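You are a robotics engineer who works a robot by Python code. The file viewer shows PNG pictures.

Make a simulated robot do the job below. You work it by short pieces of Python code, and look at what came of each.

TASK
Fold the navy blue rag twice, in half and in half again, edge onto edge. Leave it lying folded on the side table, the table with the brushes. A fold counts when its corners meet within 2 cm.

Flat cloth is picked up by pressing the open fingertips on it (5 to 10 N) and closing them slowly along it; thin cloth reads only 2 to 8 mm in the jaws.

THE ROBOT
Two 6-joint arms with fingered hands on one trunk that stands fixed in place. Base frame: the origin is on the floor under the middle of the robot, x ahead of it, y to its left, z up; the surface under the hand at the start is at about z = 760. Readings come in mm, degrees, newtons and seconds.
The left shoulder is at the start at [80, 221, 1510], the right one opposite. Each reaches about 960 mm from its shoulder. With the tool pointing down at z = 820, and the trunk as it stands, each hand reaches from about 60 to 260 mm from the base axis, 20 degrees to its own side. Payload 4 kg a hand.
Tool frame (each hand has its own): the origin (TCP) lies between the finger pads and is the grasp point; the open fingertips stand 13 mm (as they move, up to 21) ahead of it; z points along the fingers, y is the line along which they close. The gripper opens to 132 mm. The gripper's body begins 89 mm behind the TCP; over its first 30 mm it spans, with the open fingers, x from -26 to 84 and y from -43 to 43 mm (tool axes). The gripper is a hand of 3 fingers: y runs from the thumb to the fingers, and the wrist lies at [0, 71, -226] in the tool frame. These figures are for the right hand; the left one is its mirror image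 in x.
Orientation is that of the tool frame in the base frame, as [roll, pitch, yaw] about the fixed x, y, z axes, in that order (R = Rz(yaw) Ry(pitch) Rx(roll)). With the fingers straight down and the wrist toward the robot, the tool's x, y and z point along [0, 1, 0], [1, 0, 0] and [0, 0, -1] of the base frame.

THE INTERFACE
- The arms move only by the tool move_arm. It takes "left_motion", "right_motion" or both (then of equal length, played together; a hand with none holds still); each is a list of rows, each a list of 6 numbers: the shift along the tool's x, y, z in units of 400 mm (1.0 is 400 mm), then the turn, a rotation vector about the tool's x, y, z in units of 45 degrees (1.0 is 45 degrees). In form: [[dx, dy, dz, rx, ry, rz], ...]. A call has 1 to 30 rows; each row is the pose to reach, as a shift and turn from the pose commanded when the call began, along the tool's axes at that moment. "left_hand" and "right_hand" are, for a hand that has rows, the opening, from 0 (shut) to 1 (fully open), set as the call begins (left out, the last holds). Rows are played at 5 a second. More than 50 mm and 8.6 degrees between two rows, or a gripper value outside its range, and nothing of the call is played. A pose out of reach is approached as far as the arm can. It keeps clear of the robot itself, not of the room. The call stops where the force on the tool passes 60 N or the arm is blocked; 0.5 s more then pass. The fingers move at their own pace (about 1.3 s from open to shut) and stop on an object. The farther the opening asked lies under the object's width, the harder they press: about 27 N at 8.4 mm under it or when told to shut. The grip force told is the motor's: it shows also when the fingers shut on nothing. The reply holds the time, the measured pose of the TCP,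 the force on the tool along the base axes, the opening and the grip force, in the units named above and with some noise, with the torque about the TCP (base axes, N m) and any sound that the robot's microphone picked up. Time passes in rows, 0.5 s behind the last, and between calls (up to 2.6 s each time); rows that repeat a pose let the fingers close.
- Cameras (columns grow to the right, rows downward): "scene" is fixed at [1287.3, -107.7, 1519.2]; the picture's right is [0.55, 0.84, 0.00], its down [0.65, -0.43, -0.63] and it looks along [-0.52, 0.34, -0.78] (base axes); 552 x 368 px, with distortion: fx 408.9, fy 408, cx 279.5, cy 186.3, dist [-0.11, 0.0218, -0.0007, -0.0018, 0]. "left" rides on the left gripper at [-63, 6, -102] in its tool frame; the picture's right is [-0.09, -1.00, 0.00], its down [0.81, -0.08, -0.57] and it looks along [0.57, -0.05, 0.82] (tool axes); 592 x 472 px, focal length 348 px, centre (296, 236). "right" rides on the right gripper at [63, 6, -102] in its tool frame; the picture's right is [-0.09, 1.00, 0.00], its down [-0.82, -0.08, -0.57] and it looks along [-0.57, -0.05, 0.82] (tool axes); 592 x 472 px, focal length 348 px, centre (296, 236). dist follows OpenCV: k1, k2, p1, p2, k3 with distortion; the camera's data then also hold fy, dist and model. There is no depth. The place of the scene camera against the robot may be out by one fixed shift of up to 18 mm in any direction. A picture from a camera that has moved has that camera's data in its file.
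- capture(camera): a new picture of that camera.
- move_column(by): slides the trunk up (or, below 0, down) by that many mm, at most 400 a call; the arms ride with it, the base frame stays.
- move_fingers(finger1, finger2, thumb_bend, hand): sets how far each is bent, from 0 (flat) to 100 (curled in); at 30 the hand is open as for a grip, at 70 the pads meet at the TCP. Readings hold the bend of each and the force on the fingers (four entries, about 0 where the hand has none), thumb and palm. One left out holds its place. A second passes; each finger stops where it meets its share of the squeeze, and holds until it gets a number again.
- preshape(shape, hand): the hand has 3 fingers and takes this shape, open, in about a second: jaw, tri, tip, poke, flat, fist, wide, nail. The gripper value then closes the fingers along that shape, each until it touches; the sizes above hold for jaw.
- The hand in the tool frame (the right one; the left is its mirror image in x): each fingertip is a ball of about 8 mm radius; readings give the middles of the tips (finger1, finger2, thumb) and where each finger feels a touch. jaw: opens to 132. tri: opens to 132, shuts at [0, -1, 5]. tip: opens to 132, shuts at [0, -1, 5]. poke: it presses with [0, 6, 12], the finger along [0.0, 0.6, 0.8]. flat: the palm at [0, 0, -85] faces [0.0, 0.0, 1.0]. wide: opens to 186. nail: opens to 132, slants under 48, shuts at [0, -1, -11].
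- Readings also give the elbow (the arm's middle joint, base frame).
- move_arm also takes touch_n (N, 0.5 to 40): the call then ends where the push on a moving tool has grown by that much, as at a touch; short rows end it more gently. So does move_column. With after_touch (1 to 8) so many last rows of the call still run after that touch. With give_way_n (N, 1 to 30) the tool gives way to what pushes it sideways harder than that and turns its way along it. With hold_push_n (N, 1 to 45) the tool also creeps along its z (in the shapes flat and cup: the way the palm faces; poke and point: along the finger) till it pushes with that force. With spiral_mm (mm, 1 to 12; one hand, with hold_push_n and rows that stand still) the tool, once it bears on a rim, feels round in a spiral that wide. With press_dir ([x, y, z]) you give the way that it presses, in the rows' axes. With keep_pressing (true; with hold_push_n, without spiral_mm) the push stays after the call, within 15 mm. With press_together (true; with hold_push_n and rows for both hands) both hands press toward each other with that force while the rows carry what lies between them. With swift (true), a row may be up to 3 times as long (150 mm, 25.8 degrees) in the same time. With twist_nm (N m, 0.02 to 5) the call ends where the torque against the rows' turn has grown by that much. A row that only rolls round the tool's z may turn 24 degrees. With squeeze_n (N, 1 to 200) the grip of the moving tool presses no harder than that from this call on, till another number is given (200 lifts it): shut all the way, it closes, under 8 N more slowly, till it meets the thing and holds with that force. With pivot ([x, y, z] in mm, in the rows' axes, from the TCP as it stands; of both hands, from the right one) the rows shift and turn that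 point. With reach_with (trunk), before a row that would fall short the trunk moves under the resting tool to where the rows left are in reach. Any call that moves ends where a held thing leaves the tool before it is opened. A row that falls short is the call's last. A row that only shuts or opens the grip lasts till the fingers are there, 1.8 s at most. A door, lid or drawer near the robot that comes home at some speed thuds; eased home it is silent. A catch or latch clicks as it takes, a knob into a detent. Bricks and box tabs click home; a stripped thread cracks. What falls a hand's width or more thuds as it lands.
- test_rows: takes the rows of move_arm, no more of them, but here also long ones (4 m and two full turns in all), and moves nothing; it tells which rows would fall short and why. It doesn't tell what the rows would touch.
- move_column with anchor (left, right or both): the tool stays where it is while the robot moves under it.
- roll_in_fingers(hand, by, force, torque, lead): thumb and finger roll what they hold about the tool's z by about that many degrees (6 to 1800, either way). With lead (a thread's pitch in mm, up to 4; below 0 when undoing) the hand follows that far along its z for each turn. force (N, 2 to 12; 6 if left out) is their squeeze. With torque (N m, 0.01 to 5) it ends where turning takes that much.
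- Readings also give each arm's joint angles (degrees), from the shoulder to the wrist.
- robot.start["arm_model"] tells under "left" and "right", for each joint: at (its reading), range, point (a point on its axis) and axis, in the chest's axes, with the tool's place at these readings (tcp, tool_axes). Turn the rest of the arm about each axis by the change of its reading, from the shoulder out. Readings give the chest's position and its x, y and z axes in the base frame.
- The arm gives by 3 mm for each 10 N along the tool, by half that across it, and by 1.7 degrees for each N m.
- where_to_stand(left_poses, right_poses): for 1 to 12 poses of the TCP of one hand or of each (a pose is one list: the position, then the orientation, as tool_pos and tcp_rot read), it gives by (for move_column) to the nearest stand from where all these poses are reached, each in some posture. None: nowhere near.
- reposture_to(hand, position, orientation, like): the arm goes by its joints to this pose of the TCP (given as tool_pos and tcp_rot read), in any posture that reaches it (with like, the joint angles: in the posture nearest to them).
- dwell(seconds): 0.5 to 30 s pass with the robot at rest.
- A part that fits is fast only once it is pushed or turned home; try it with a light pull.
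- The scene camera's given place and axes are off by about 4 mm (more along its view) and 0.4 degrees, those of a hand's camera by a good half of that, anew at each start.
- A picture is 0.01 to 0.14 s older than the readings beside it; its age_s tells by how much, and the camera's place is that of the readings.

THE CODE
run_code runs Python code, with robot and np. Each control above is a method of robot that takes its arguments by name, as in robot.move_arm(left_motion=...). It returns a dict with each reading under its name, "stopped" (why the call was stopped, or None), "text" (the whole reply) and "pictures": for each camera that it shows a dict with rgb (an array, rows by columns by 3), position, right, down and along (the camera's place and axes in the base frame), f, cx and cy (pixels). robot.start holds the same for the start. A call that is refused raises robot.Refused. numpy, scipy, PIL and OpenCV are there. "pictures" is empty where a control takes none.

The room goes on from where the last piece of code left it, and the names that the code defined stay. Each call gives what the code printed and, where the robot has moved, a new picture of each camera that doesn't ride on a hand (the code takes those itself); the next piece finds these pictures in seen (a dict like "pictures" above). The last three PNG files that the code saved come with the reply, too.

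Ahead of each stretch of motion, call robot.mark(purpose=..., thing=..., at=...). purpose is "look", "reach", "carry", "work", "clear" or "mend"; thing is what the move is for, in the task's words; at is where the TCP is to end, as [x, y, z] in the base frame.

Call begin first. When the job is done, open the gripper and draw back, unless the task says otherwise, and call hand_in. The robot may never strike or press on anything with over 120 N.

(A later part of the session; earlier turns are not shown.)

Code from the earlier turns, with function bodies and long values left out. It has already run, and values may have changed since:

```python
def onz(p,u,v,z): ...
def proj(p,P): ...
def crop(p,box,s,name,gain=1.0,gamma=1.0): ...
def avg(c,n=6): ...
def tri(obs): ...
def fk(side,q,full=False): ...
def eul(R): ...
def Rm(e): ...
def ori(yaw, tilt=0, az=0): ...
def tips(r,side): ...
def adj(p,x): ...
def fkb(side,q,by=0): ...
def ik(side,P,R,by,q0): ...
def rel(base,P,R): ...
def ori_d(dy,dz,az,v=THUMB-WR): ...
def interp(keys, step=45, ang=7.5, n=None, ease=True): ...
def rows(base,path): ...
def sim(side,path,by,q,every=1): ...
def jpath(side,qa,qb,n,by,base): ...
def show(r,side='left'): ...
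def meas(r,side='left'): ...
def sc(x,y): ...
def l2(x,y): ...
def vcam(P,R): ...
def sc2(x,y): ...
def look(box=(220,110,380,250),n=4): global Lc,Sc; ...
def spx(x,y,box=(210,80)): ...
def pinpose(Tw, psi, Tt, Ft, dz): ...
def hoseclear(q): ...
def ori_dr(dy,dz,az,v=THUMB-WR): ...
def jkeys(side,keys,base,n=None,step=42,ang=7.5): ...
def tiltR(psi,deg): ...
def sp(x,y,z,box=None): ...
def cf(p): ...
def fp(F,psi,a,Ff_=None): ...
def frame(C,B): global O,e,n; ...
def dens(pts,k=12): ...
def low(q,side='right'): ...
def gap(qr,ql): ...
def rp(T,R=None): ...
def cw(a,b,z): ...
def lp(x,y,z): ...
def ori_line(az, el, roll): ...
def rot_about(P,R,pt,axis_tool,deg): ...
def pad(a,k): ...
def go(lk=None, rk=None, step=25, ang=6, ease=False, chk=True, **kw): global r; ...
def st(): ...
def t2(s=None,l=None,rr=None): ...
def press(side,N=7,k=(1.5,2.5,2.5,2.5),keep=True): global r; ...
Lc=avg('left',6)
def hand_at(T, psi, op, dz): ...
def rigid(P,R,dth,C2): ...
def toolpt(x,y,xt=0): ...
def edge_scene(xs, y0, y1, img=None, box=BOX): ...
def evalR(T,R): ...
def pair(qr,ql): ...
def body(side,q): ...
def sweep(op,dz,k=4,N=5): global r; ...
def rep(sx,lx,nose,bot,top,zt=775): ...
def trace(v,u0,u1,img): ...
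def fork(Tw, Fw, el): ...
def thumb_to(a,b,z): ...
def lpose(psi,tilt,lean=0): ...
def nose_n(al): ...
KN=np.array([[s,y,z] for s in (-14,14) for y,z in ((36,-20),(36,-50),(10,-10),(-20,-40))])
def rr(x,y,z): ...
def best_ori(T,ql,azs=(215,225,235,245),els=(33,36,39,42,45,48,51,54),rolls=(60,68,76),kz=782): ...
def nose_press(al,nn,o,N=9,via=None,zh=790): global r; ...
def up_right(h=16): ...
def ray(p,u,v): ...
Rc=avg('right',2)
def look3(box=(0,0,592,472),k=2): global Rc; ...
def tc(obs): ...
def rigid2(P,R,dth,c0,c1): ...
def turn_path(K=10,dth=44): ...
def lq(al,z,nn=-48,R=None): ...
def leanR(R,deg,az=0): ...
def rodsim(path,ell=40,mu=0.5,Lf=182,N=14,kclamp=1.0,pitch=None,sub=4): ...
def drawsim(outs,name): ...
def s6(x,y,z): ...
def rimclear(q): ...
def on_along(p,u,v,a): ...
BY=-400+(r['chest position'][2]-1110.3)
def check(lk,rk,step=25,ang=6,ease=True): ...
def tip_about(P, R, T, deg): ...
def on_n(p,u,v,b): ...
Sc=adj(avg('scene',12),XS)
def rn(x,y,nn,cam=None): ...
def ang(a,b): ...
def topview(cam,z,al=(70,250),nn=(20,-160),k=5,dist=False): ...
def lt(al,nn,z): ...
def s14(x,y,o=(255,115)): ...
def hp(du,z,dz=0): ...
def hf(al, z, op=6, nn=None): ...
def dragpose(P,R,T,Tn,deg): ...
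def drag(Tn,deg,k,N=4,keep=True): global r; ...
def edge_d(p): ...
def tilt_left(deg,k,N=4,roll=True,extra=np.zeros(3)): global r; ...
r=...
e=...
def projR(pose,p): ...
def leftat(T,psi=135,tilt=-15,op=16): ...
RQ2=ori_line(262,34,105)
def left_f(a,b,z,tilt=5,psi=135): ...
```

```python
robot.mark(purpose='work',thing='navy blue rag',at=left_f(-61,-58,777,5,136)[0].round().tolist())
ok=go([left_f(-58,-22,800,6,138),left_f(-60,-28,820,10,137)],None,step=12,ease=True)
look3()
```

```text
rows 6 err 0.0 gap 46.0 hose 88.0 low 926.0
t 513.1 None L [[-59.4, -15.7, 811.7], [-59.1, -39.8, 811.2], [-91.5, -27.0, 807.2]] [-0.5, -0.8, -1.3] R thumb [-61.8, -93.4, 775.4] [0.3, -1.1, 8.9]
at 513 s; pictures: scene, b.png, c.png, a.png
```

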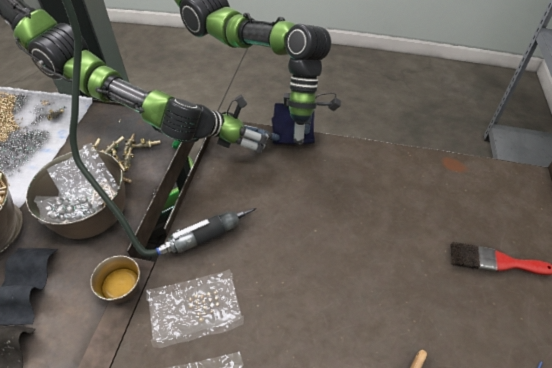

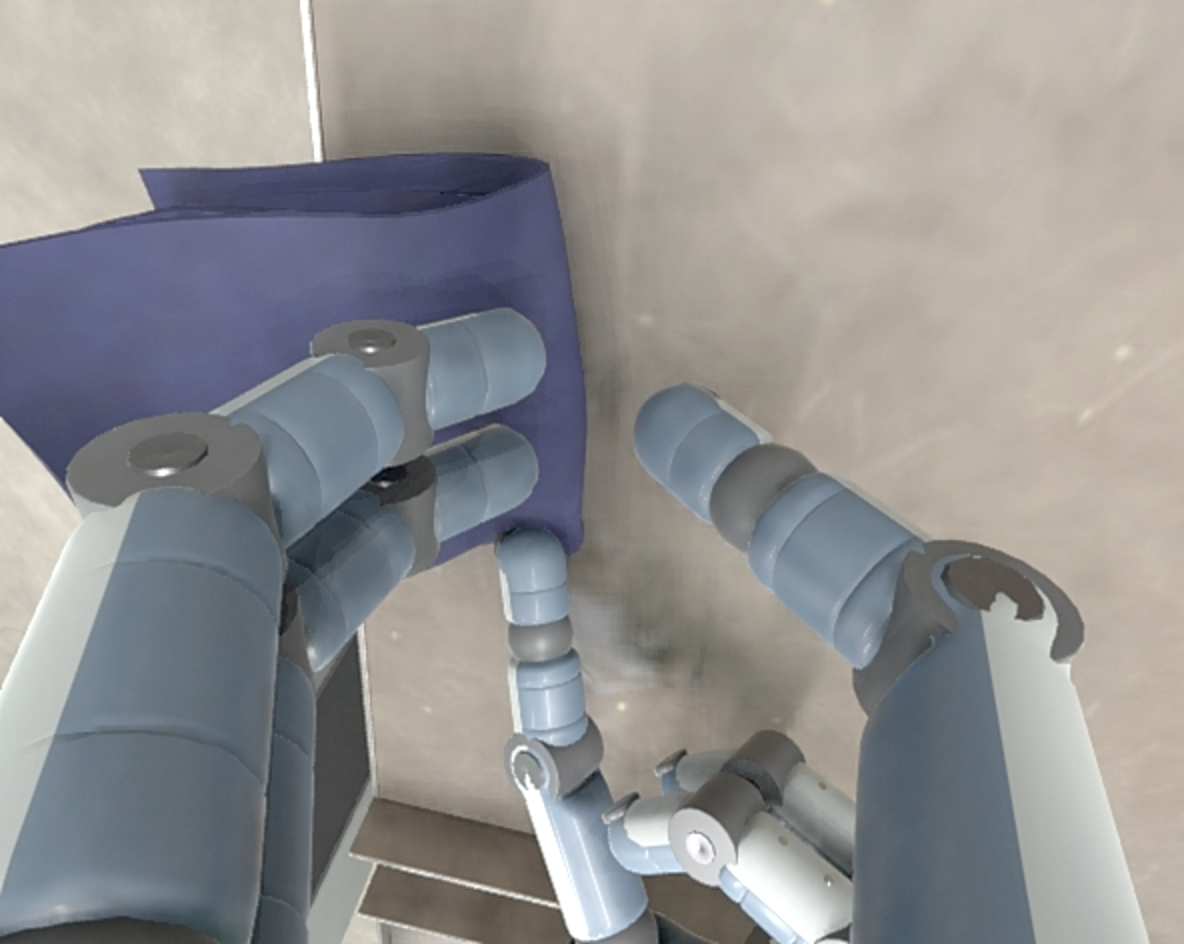

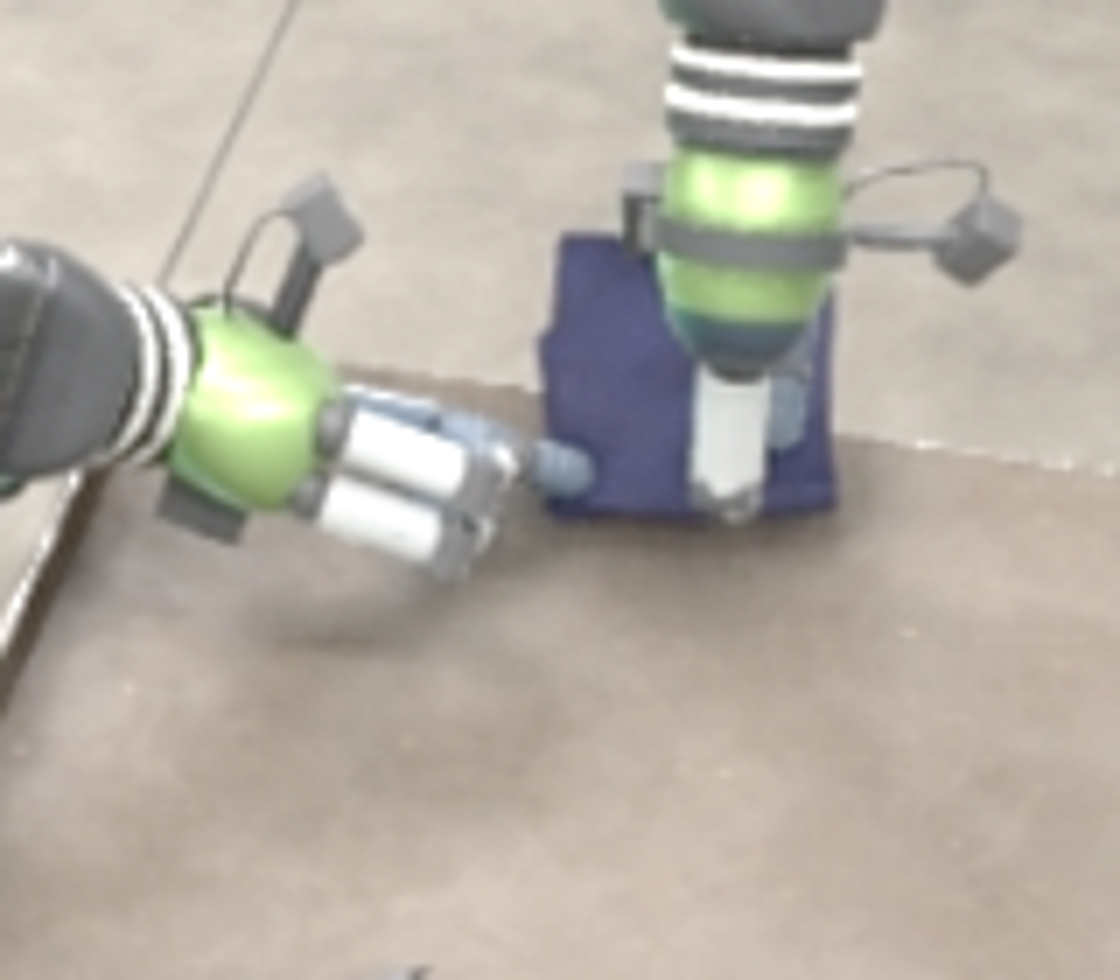

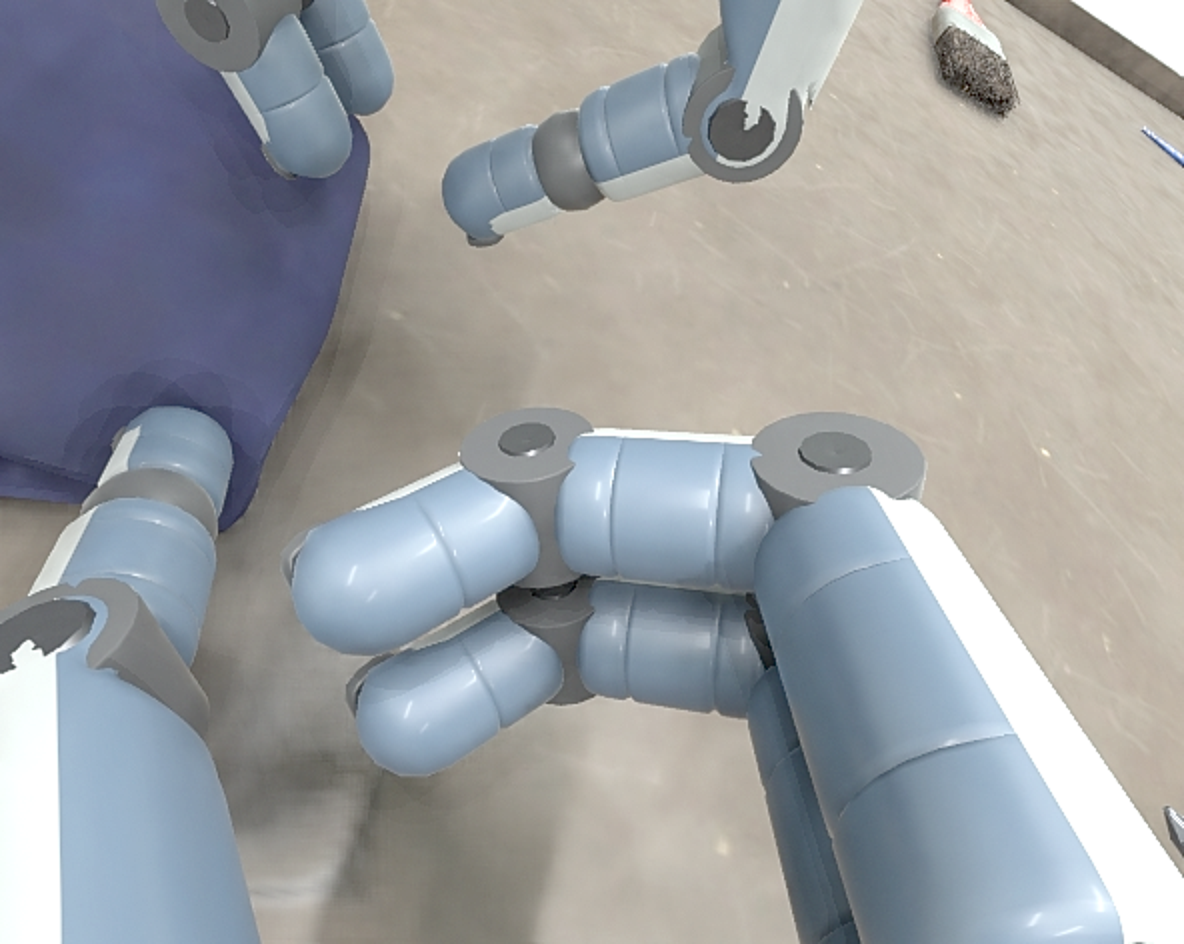

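```python
print('Lc',cf(Lc['position']))
print('free nose',t2(l=(548,163),rr=(368,140)),t2(l=(548,163),s=(838,497)))
for nm,p in dict(B=(139,169),Bedge=(322,161),B45=(460,153),nose=(548,163),t1=(490,192),t2=(420,211),t3=(300,216),t4=(200,216),t5=(100,227),t6=(0,245)).items():
    print(nm,[lp(*p,z).tolist() for z in (760,775,790,805,820)])
crop(Lc,(0,60,300,150),4,'b.png',1.6,0.5)
crop(Sc,(255,85,335,160),14,'c.png',1.6,0.55)
```

```text
Lc [-85.6  36.4 913.9]
free nose ([-55.6, 6.3, 779.5], 2.6) ([-58.5, 6.8, 781.0], 0.3)
B [[41.9, -14.2, 760.0], [29.5, -9.3, 775.0], [17.0, -4.3, 790.0], [4.6, 0.6, 805.0], [-7.8, 5.5, 820.0]]
Bedge [[-3.7, -5.2, 760.0], [-11.7, -1.1, 775.0], [-19.7, 2.9, 790.0], [-27.7, 7.0, 805.0], [-35.7, 11.0, 820.0]]
B45 [[-35.2, 1.5, 760.0], [-40.1, 4.9, 775.0], [-45.0, 8.3, 790.0], [-49.9, 11.7, 805.0], [-54.9, 15.1, 820.0]]
nose [[-54.3, 2.5, 760.0], [-57.4, 5.8, 775.0], [-60.4, 9.1, 790.0], [-63.5, 12.4, 805.0], [-66.5, 15.7, 820.0]]
t1 [[-42.1, -5.4, 760.0], [-46.3, -1.3, 775.0], [-50.6, 2.8, 790.0], [-54.8, 6.8, 805.0], [-59.1, 10.9, 820.0]]
t2 [[-26.1, -12.2, 760.0], [-31.9, -7.4, 775.0], [-37.7, -2.7, 790.0], [-43.5, 2.0, 805.0], [-49.3, 6.8, 820.0]]
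t3 [[3.0, -18.3, 760.0], [-5.6, -12.9, 775.0], [-14.2, -7.6, 790.0], [-22.9, -2.3, 805.0], [-31.5, 3.1, 820.0]]
t4 [[28.7, -22.7, 760.0], [17.5, -16.9, 775.0], [6.4, -11.1, 790.0], [-4.8, -5.4, 805.0], [-15.9, 0.4, 820.0]]
t5 [[56.5, -30.1, 760.0], [42.6, -23.6, 775.0], [28.8, -17.1, 790.0], [14.9, -10.7, 805.0], [1.1, -4.2, 820.0]]
t6 [[87.2, -40.1, 760.0], [70.3, -32.6, 775.0], [53.5, -25.1, 790.0], [36.7, -17.7, 805.0], [19.8, -10.2, 820.0]]
at 513 s; pictures: b.png, c.png
```

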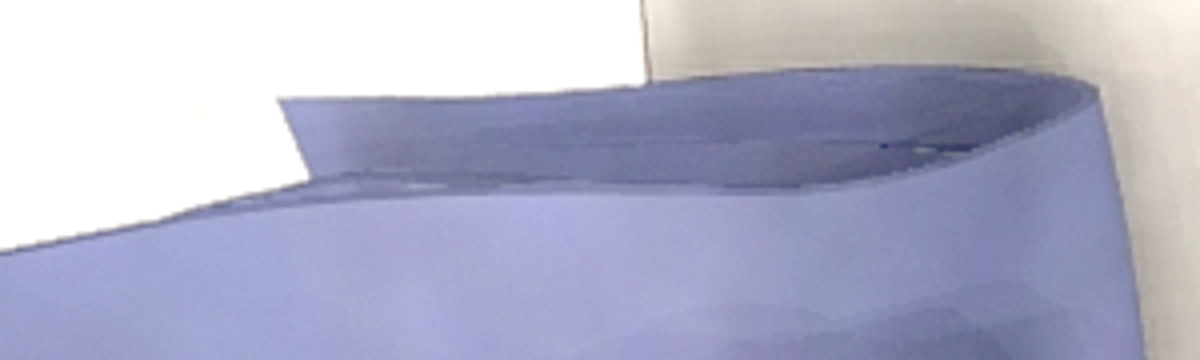

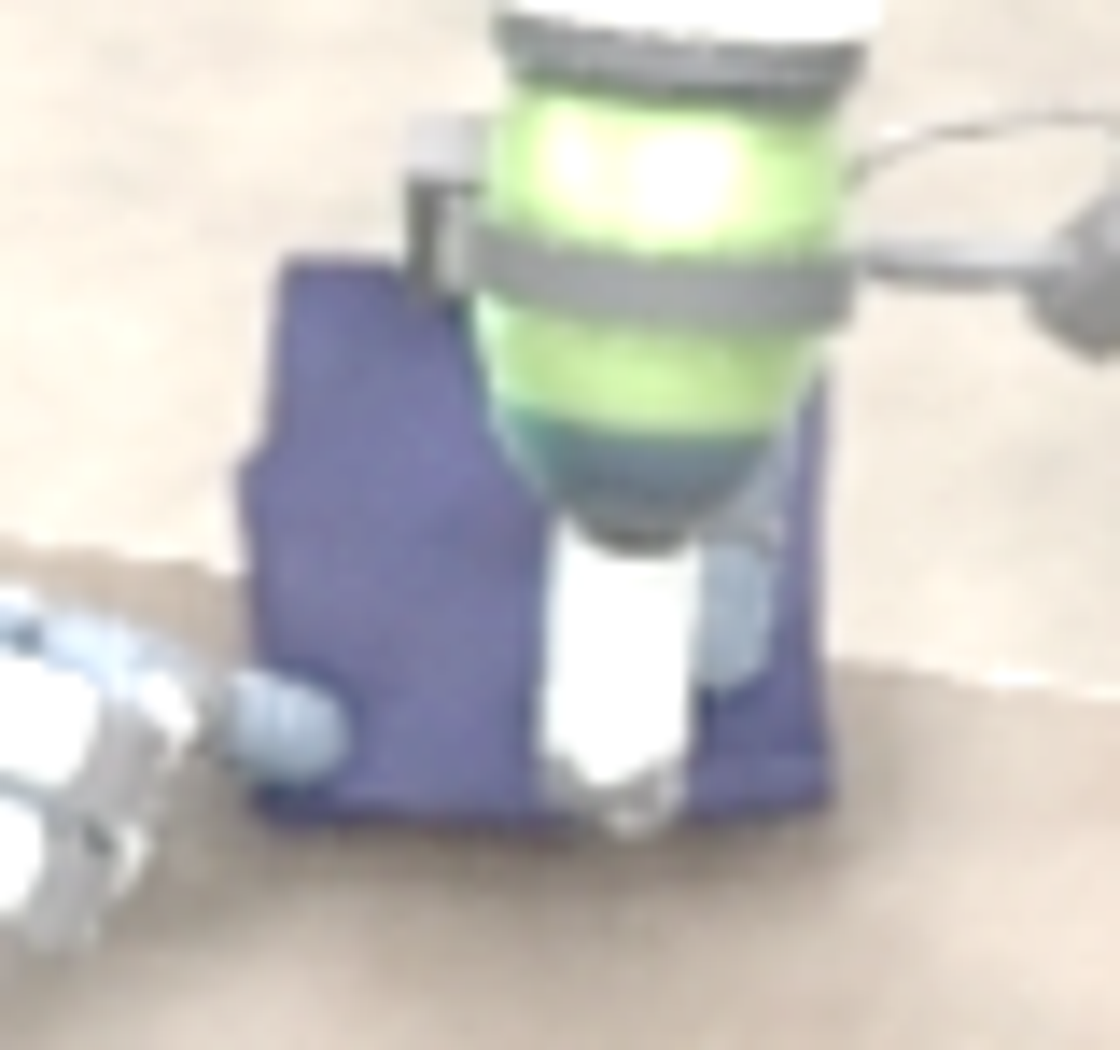

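```python
ok=go([left_f(-60,-54,806,6,136),left_f(-61,-58,787,5,136)],None,step=12,ease=True)
if ok: press('left',18,k=(2,4,5,5,5,5,5))
look3()
```

```text
rows 7 err 0.0 gap 12.0 hose 88.0 low 925.0
t 515.1 None L [[-59.1, -46.6, 786.5], [-58.5, -70.7, 785.9], [-91.3, -58.3, 784.6]] [0.3, 0.1, 0.1] R thumb [-62.0, -93.3, 775.5] [-0.3, 1.3, 7.2]
t 516.8 None L [[-60.2, -46.8, 773.8], [-60.7, -71.4, 773.4], [-92.4, -58.6, 771.6]] [-2.5, 1.9, 19.3] R thumb [-62.8, -93.7, 776.9] [-0.1, -0.2, 7.8]
at 517 s; pictures: scene, b.png, c.png, a.png
```

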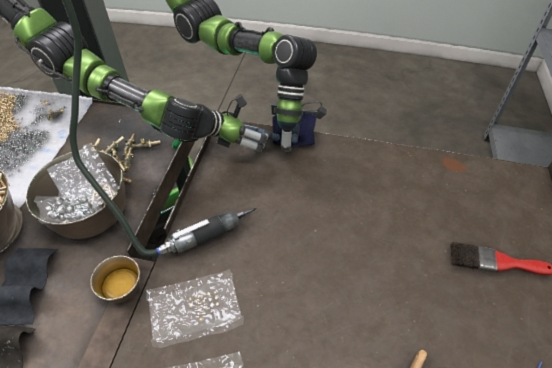

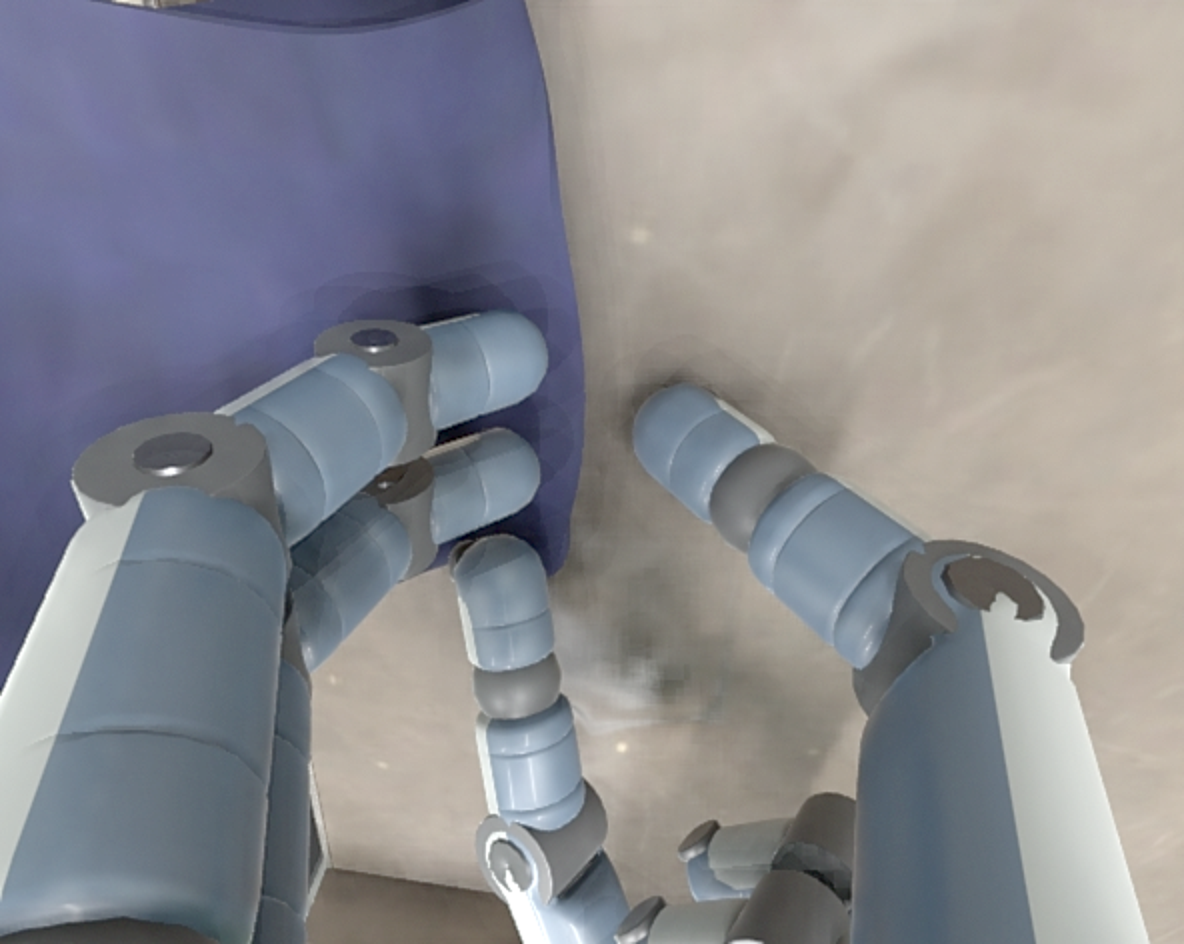

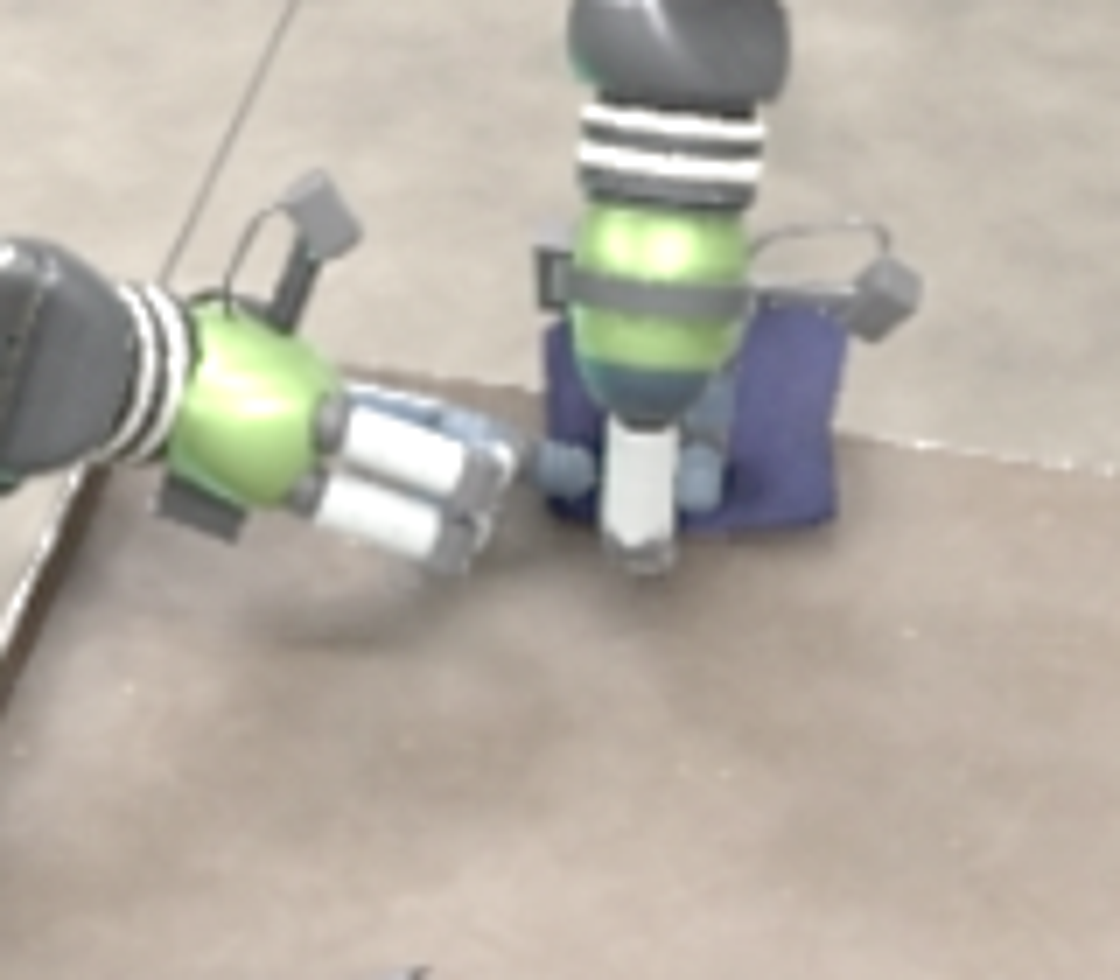

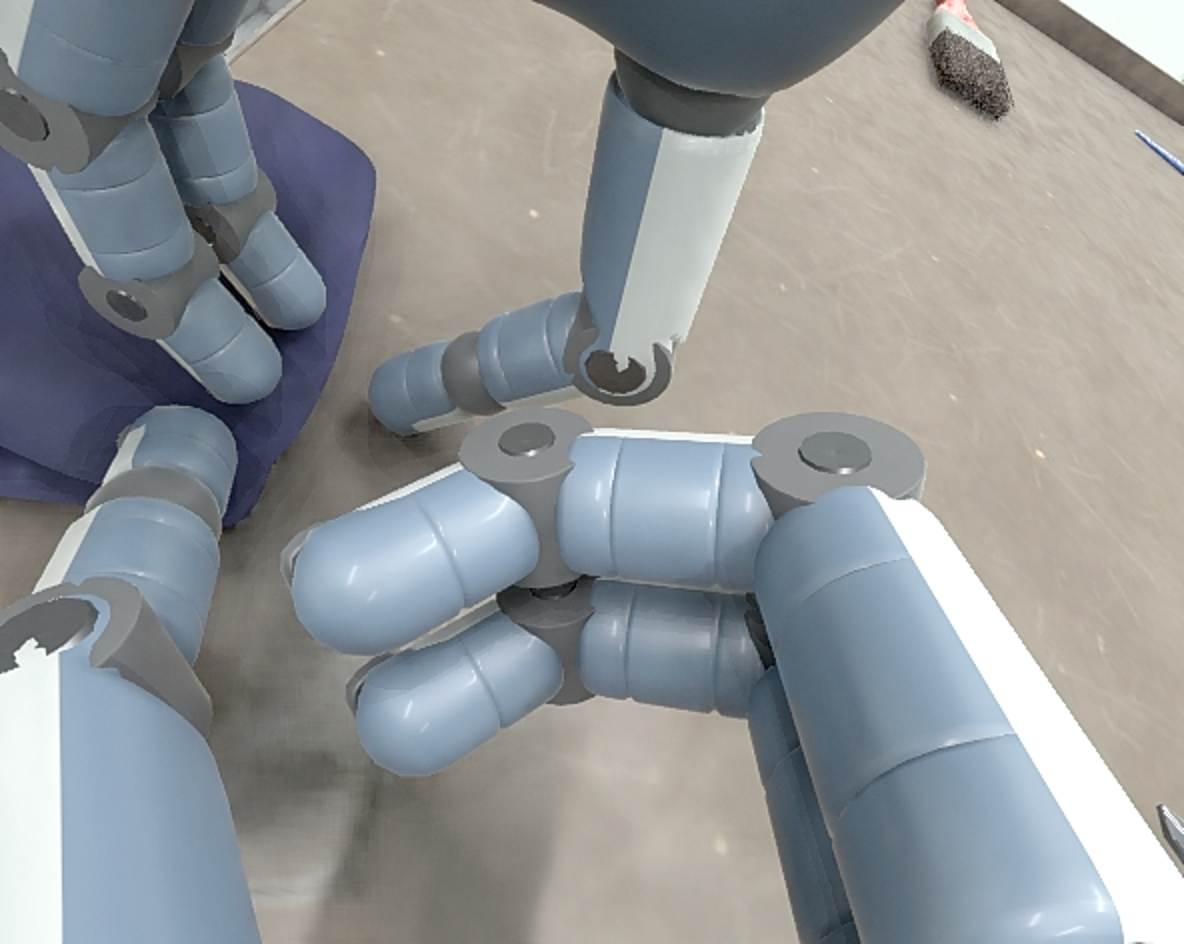

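```python
press('right',15,k=(1,2,3,3,3,3))
w1=rp(cw(22,-165,790),ori_line(250,26,94))
robot.mark(purpose='clear',thing='navy blue rag',at=w1[0].round().tolist())
Tr=tips(r,'right')[2]
ok=go(None,[rp(cw(-64,-100,800),RQ2),rp(cw(-55,-140,806),ori_line(258,31,100)),w1],step=22,ease=True)
look3()
```

```text
t 518.3 None L [[-59.2, -46.5, 774.8], [-59.7, -71.1, 774.4], [-91.4, -58.3, 772.6]] [-1.5, 2.7, 19.0] R thumb [-61.9, -93.3, 775.9] [-1.4, -0.3, 14.7]
rows 10 err 0.0 gap 9.0 hose 82.0 low 838.0
t 521.6 None L [[-61.4, -45.6, 775.0], [-61.9, -70.2, 774.6], [-93.6, -57.4, 772.8]] [-1.8, 1.8, 18.8] R thumb [19.5, -165.1, 777.0] [0.1, 0.1, 0.0]
at 522 s; pictures: scene, b.png, c.png, a.png
```

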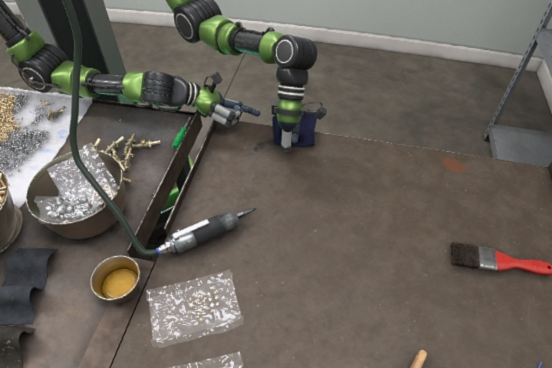

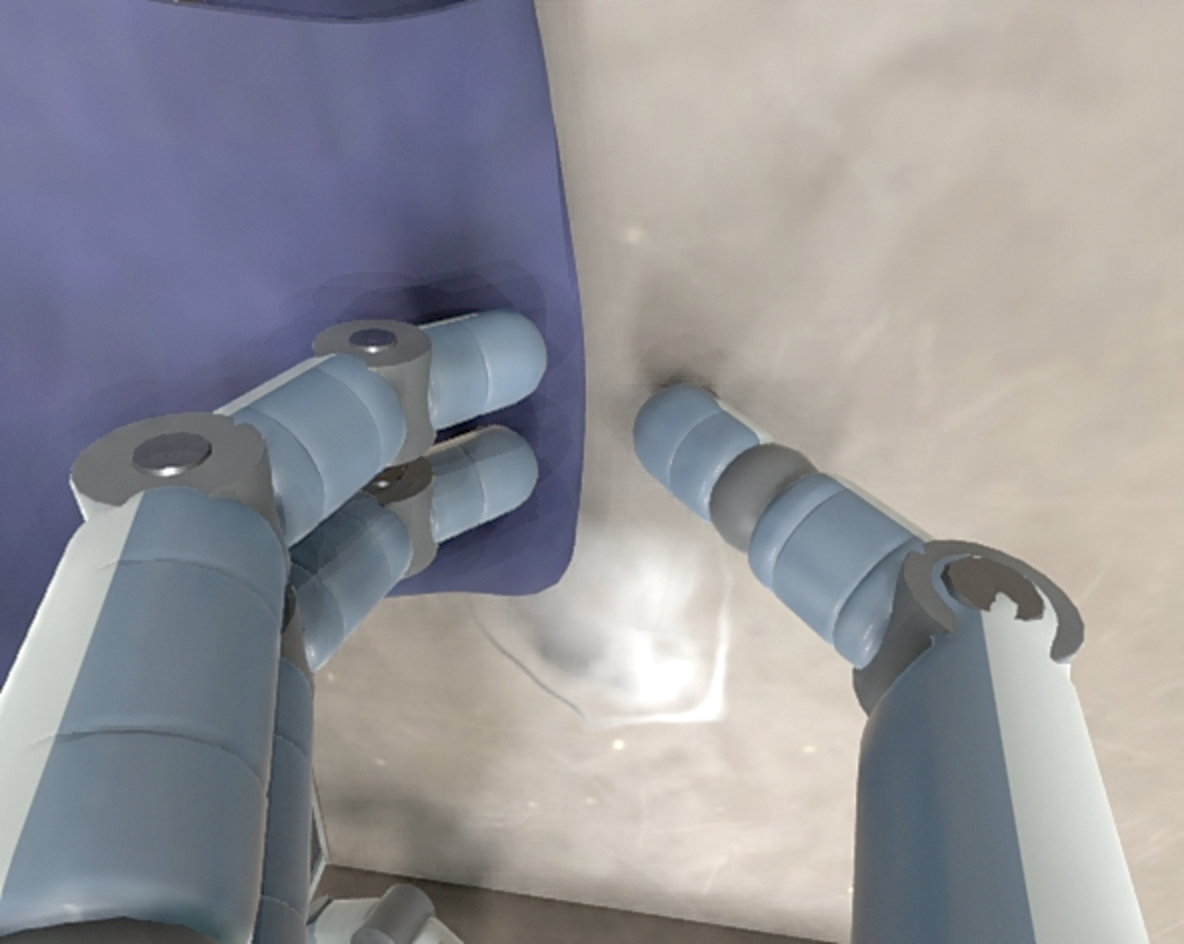

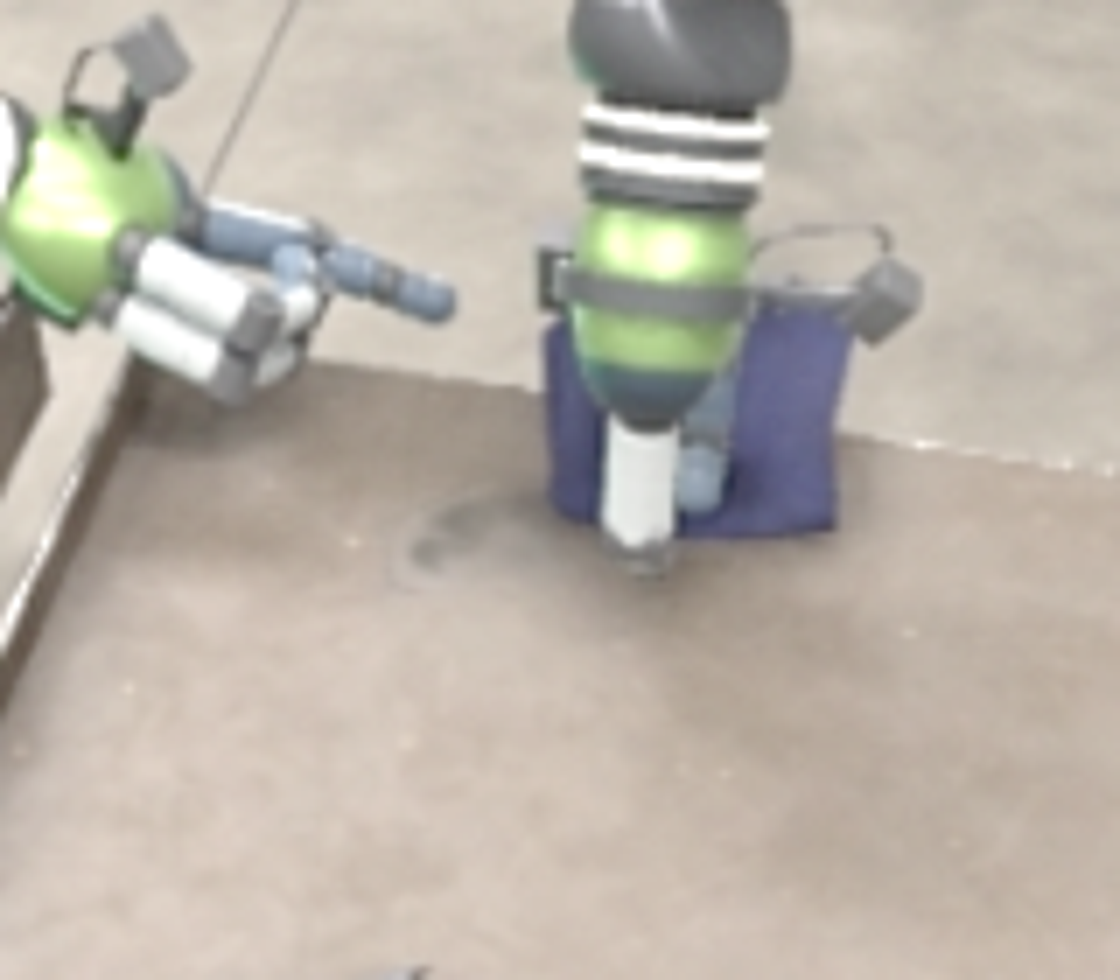

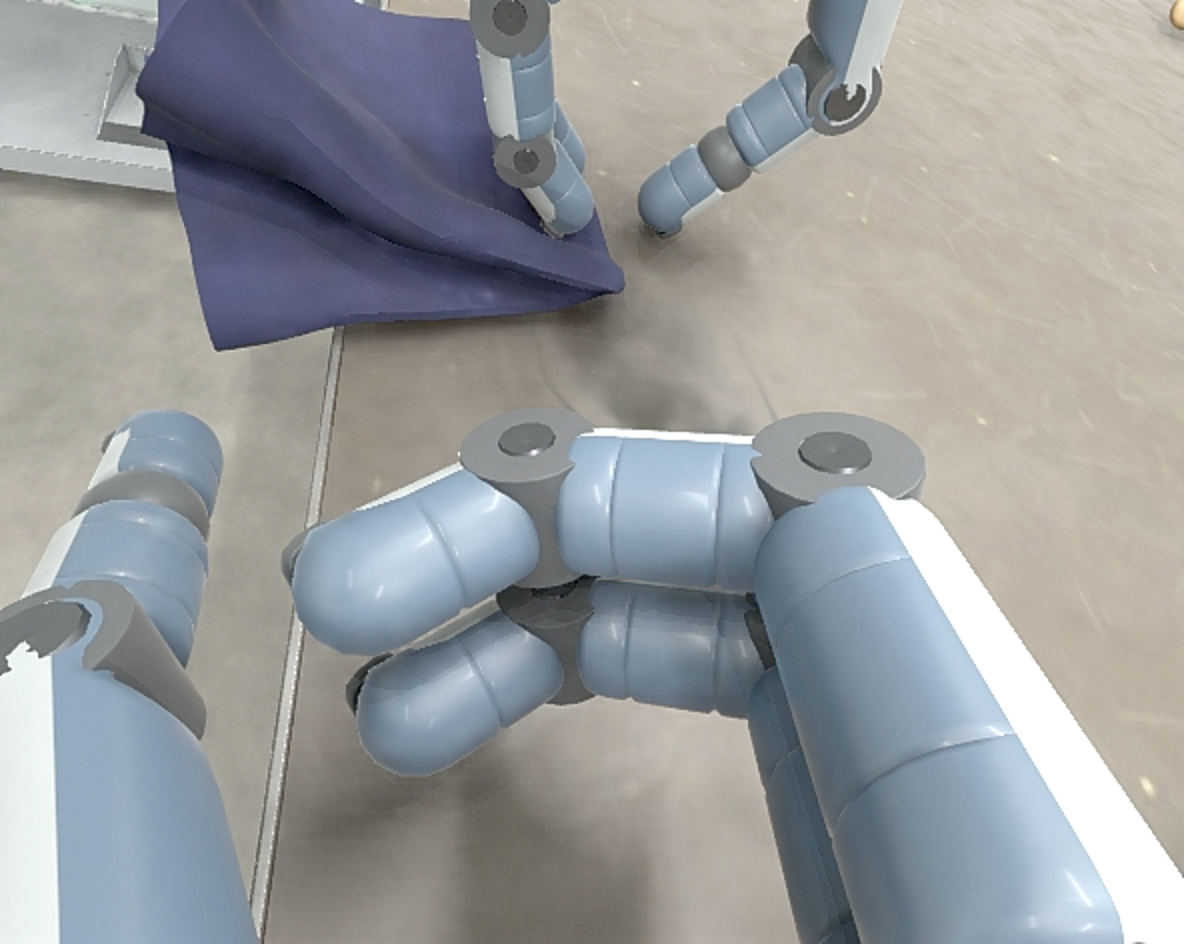

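```python
qr=np.array(r['right_joint angles']); P,R=meas(r,'right')
print('rim',rimclear(qr),'low',low(qr),'kn',(P+KN@R.T)[:,2].min().round(),'Rc',cf(Rc['position']))
for nm,p in dict(NL=(215,350),NLtop=(197,262),NR=(139,92),NRlow=(143,131),hem1=(290,183),hem2=(400,248),hem3=(520,268),nose=(624,285)).items():
    print(nm,[rn(*p,nn).tolist() for nn in (-120,-110,-100,-90,-80,-70)])
print('edge',rr(342,327,760))
crop(Rc,(50,0,330,190),4,'a.png',1.6,0.5)
crop(Sc,(255,85,335,160),14,'c.png',1.6,0.55)
```

```text
rim 7 low 837 kn 796.0 Rc [ -19.6 -243.9  892.7]
NL [[27.3, -120.0, 755.6], [31.1, -110.0, 744.5], [34.8, -100.0, 733.5], [38.6, -90.0, 722.4], [42.4, -80.0, 711.3], [46.2, -70.0, 700.3]]
NLtop [[26.0, -120.0, 782.0], [29.7, -110.0, 773.1], [33.4, -100.0, 764.2], [37.1, -90.0, 755.3], [40.8, -80.0, 746.3], [44.4, -70.0, 737.4]]
NR [[28.0, -120.0, 817.3], [31.8, -110.0, 811.2], [35.6, -100.0, 805.2], [39.5, -90.0, 799.1], [43.3, -80.0, 793.0], [47.2, -70.0, 786.9]]
NRlow [[29.1, -120.0, 810.2], [33.0, -110.0, 803.6], [37.0, -100.0, 796.9], [40.9, -90.0, 790.3], [44.8, -80.0, 783.6], [48.8, -70.0, 776.9]]
hem1 [[5.9, -120.0, 804.2], [7.9, -110.0, 797.1], [10.0, -100.0, 789.9], [12.0, -90.0, 782.8], [14.1, -80.0, 775.6], [16.1, -70.0, 768.5]]
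hem2 [[-14.5, -120.0, 792.5], [-14.1, -110.0, 784.4], [-13.7, -100.0, 776.3], [-13.3, -90.0, 768.2], [-12.9, -80.0, 760.1], [-12.4, -70.0, 752.0]]
hem3 [[-40.1, -120.0, 791.3], [-41.8, -110.0, 783.1], [-43.4, -100.0, 775.0], [-45.1, -90.0, 766.8], [-46.8, -80.0, 758.6], [-48.4, -70.0, 750.4]]
nose [[-64.5, -120.0, 790.4], [-68.1, -110.0, 782.1], [-71.7, -100.0, 773.8], [-75.3, -90.0, 765.6], [-79.0, -80.0, 757.3], [-82.6, -70.0, 749.0]]
edge [  -0.8 -112.5  760. ]
at 522 s; pictures: a.png, c.png
```

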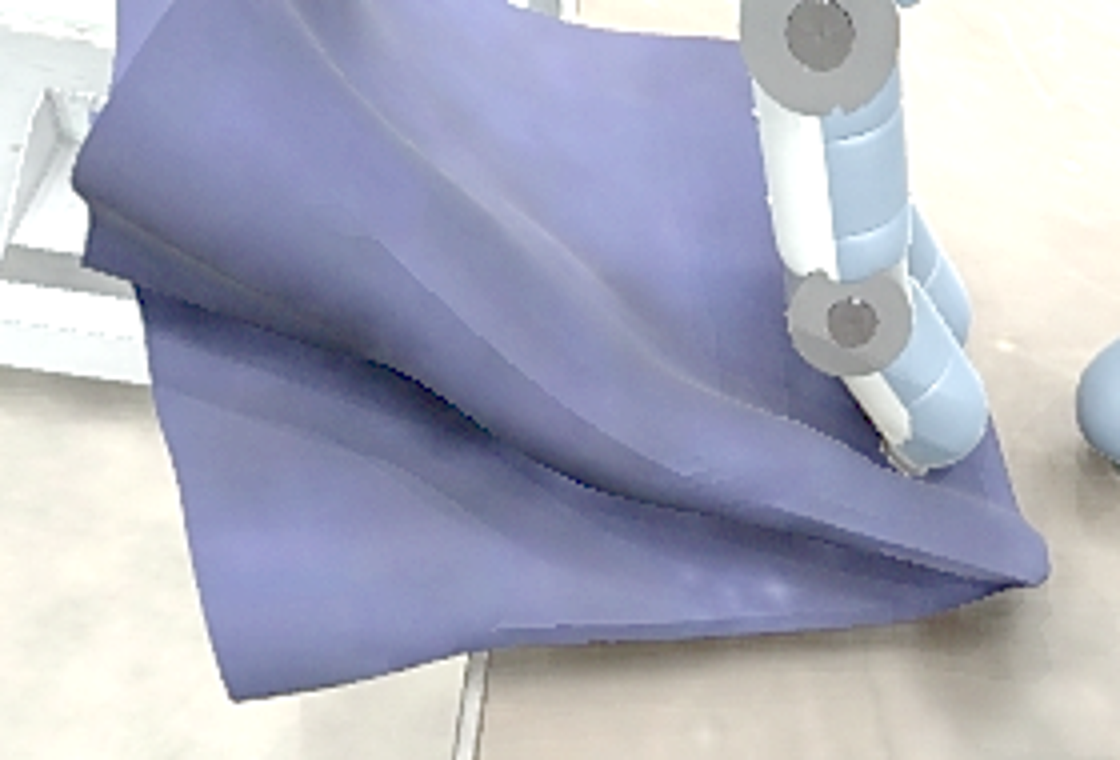

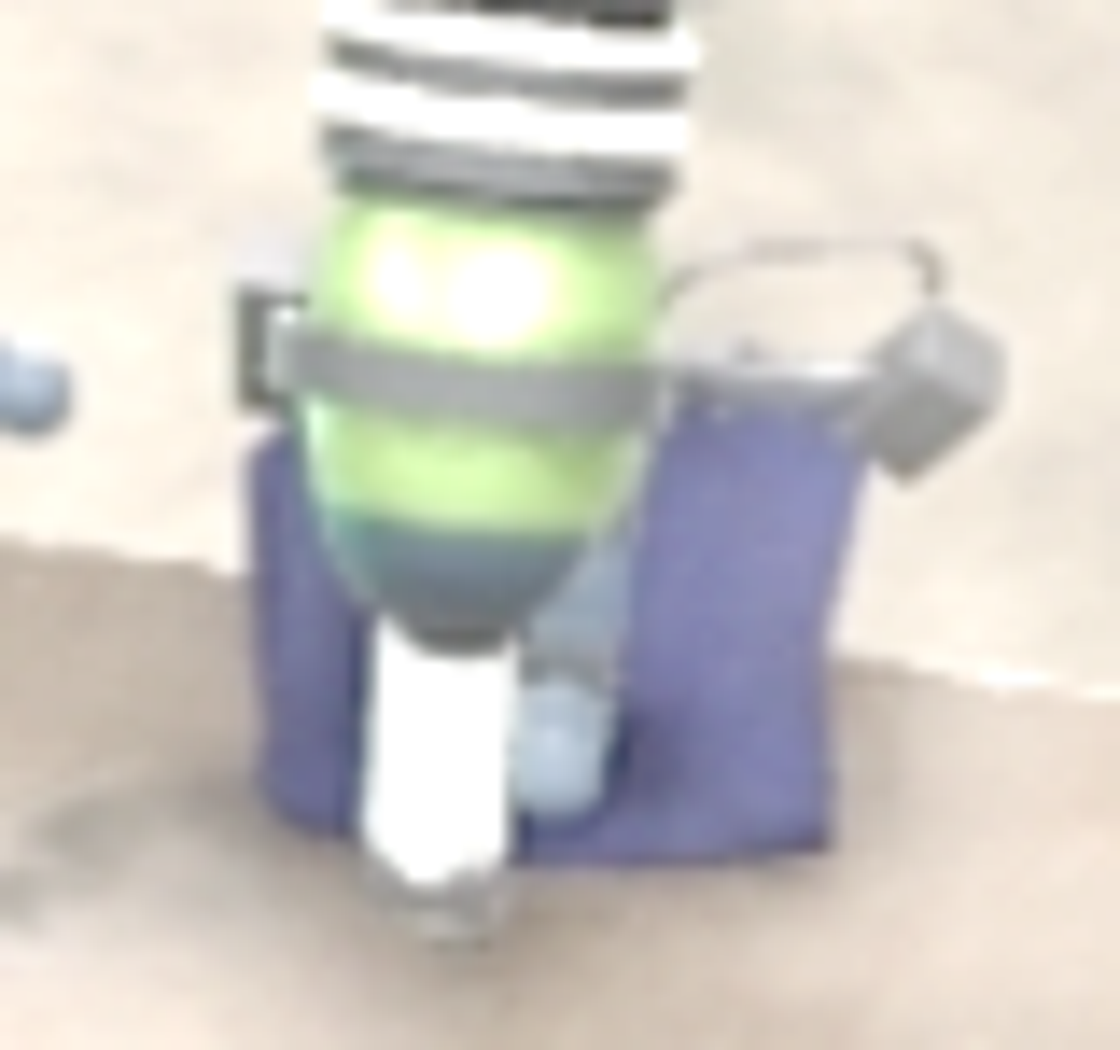

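```python
ql=np.array(r['left_joint angles']); qr=np.array(r['right_joint angles'])
for D in (-72,-85):
    ps=left_f(-61+D,-58,776,5,136); qL,er=ik('left',*ps,BY,ql); print('D',D,'left',round(er,1),qL.round().tolist())
    for T in [(25+D,-108,776),(-10+D,-104,776),(-40+D,-100,776)]:
        res=[]
        for az in range(205,275,10):
            for el in (26,34,42):
                for ro in (92,110):
                    p2=rp(cw(*T),ori_line(az,el,ro)); q,e2=ik('right',*p2,BY,qr); kn=(p2[0]+KN@p2[1].T)[:,2].min()
                    if e2<1 and low(q)>=812 and rimclear(q)>=22 and hoseclear(q)[0]>=30 and kn>780: res.append((gap(q,qL),az,el,ro,rimclear(q),hoseclear(q)[0],round(kn)))
        res.sort(reverse=True); print('  ',T,len(res),res[:4])
```

```text
D -72 left 0.0 [8.0, 45.0, 0.0, 53.0, 28.0, -76.0, 126.0]
   (-47, -108, 776) 42 [(53, 235, 26, 92, 31, 181, 791), (47, 225, 26, 92, 29, 213, 791), (46, 235, 26, 110, 32, 181, 800), (44, 245, 26, 92, 35, 149, 791)]
   (-82, -104, 776) 42 [(39, 245, 26, 92, 35, 123, 791), (39, 235, 34, 92, 52, 147, 798), (39, 235, 26, 110, 34, 154, 800), (39, 235, 26, 92, 34, 154, 791)]
   (-112, -100, 776) 40 [(17, 255, 42, 92, 83, 70, 806), (17, 255, 34, 92, 66, 69, 798), (17, 255, 26, 110, 38, 72, 800), (17, 255, 26, 92, 39, 72, 791)]
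D -85 left 0.0 [8.0, 47.0, 0.0, 49.0, 28.0, -74.0, 126.0]
   (-60, -108, 776) 42 [(58, 235, 26, 92, 31, 171, 791), (52, 225, 26, 92, 29, 204, 791), (50, 235, 26, 110, 32, 171, 800), (46, 225, 26, 110, 30, 204, 800)]
   (-95, -104, 776) 42 [(39, 245, 26, 92, 35, 113, 791), (39, 235, 34, 92, 52, 136, 798), (39, 235, 26, 110, 34, 145, 800), (39, 235, 26, 92, 34, 145, 791)]
   (-125, -100, 776) 36 [(17, 255, 42, 92, 83, 60, 806), (17, 255, 34, 92, 66, 58, 798), (17, 255, 26, 110, 38, 61, 800), (17, 255, 26, 92, 39, 61, 791)]
at 522 s; pictures: none, as the robot has not moved
```

```python
T=tips(r,'left')[2]; Tn=T-78*e
robot.mark(purpose='carry',thing='navy blue rag',at=(meas(r,'left')[0]-78*e).round().tolist())
drag(Tn,0,11,N=6)
look3()
```

```text
t 524.7 None L [[-137.6, -46.1, 771.7], [-138.3, -70.3, 772.3], [-170.0, -57.6, 770.7]] [0.2, 0.5, 5.6] R thumb [21.6, -163.5, 775.3] [1.0, 1.0, 0.3]
at 525 s; pictures: scene, b.png, c.png, a.png
```

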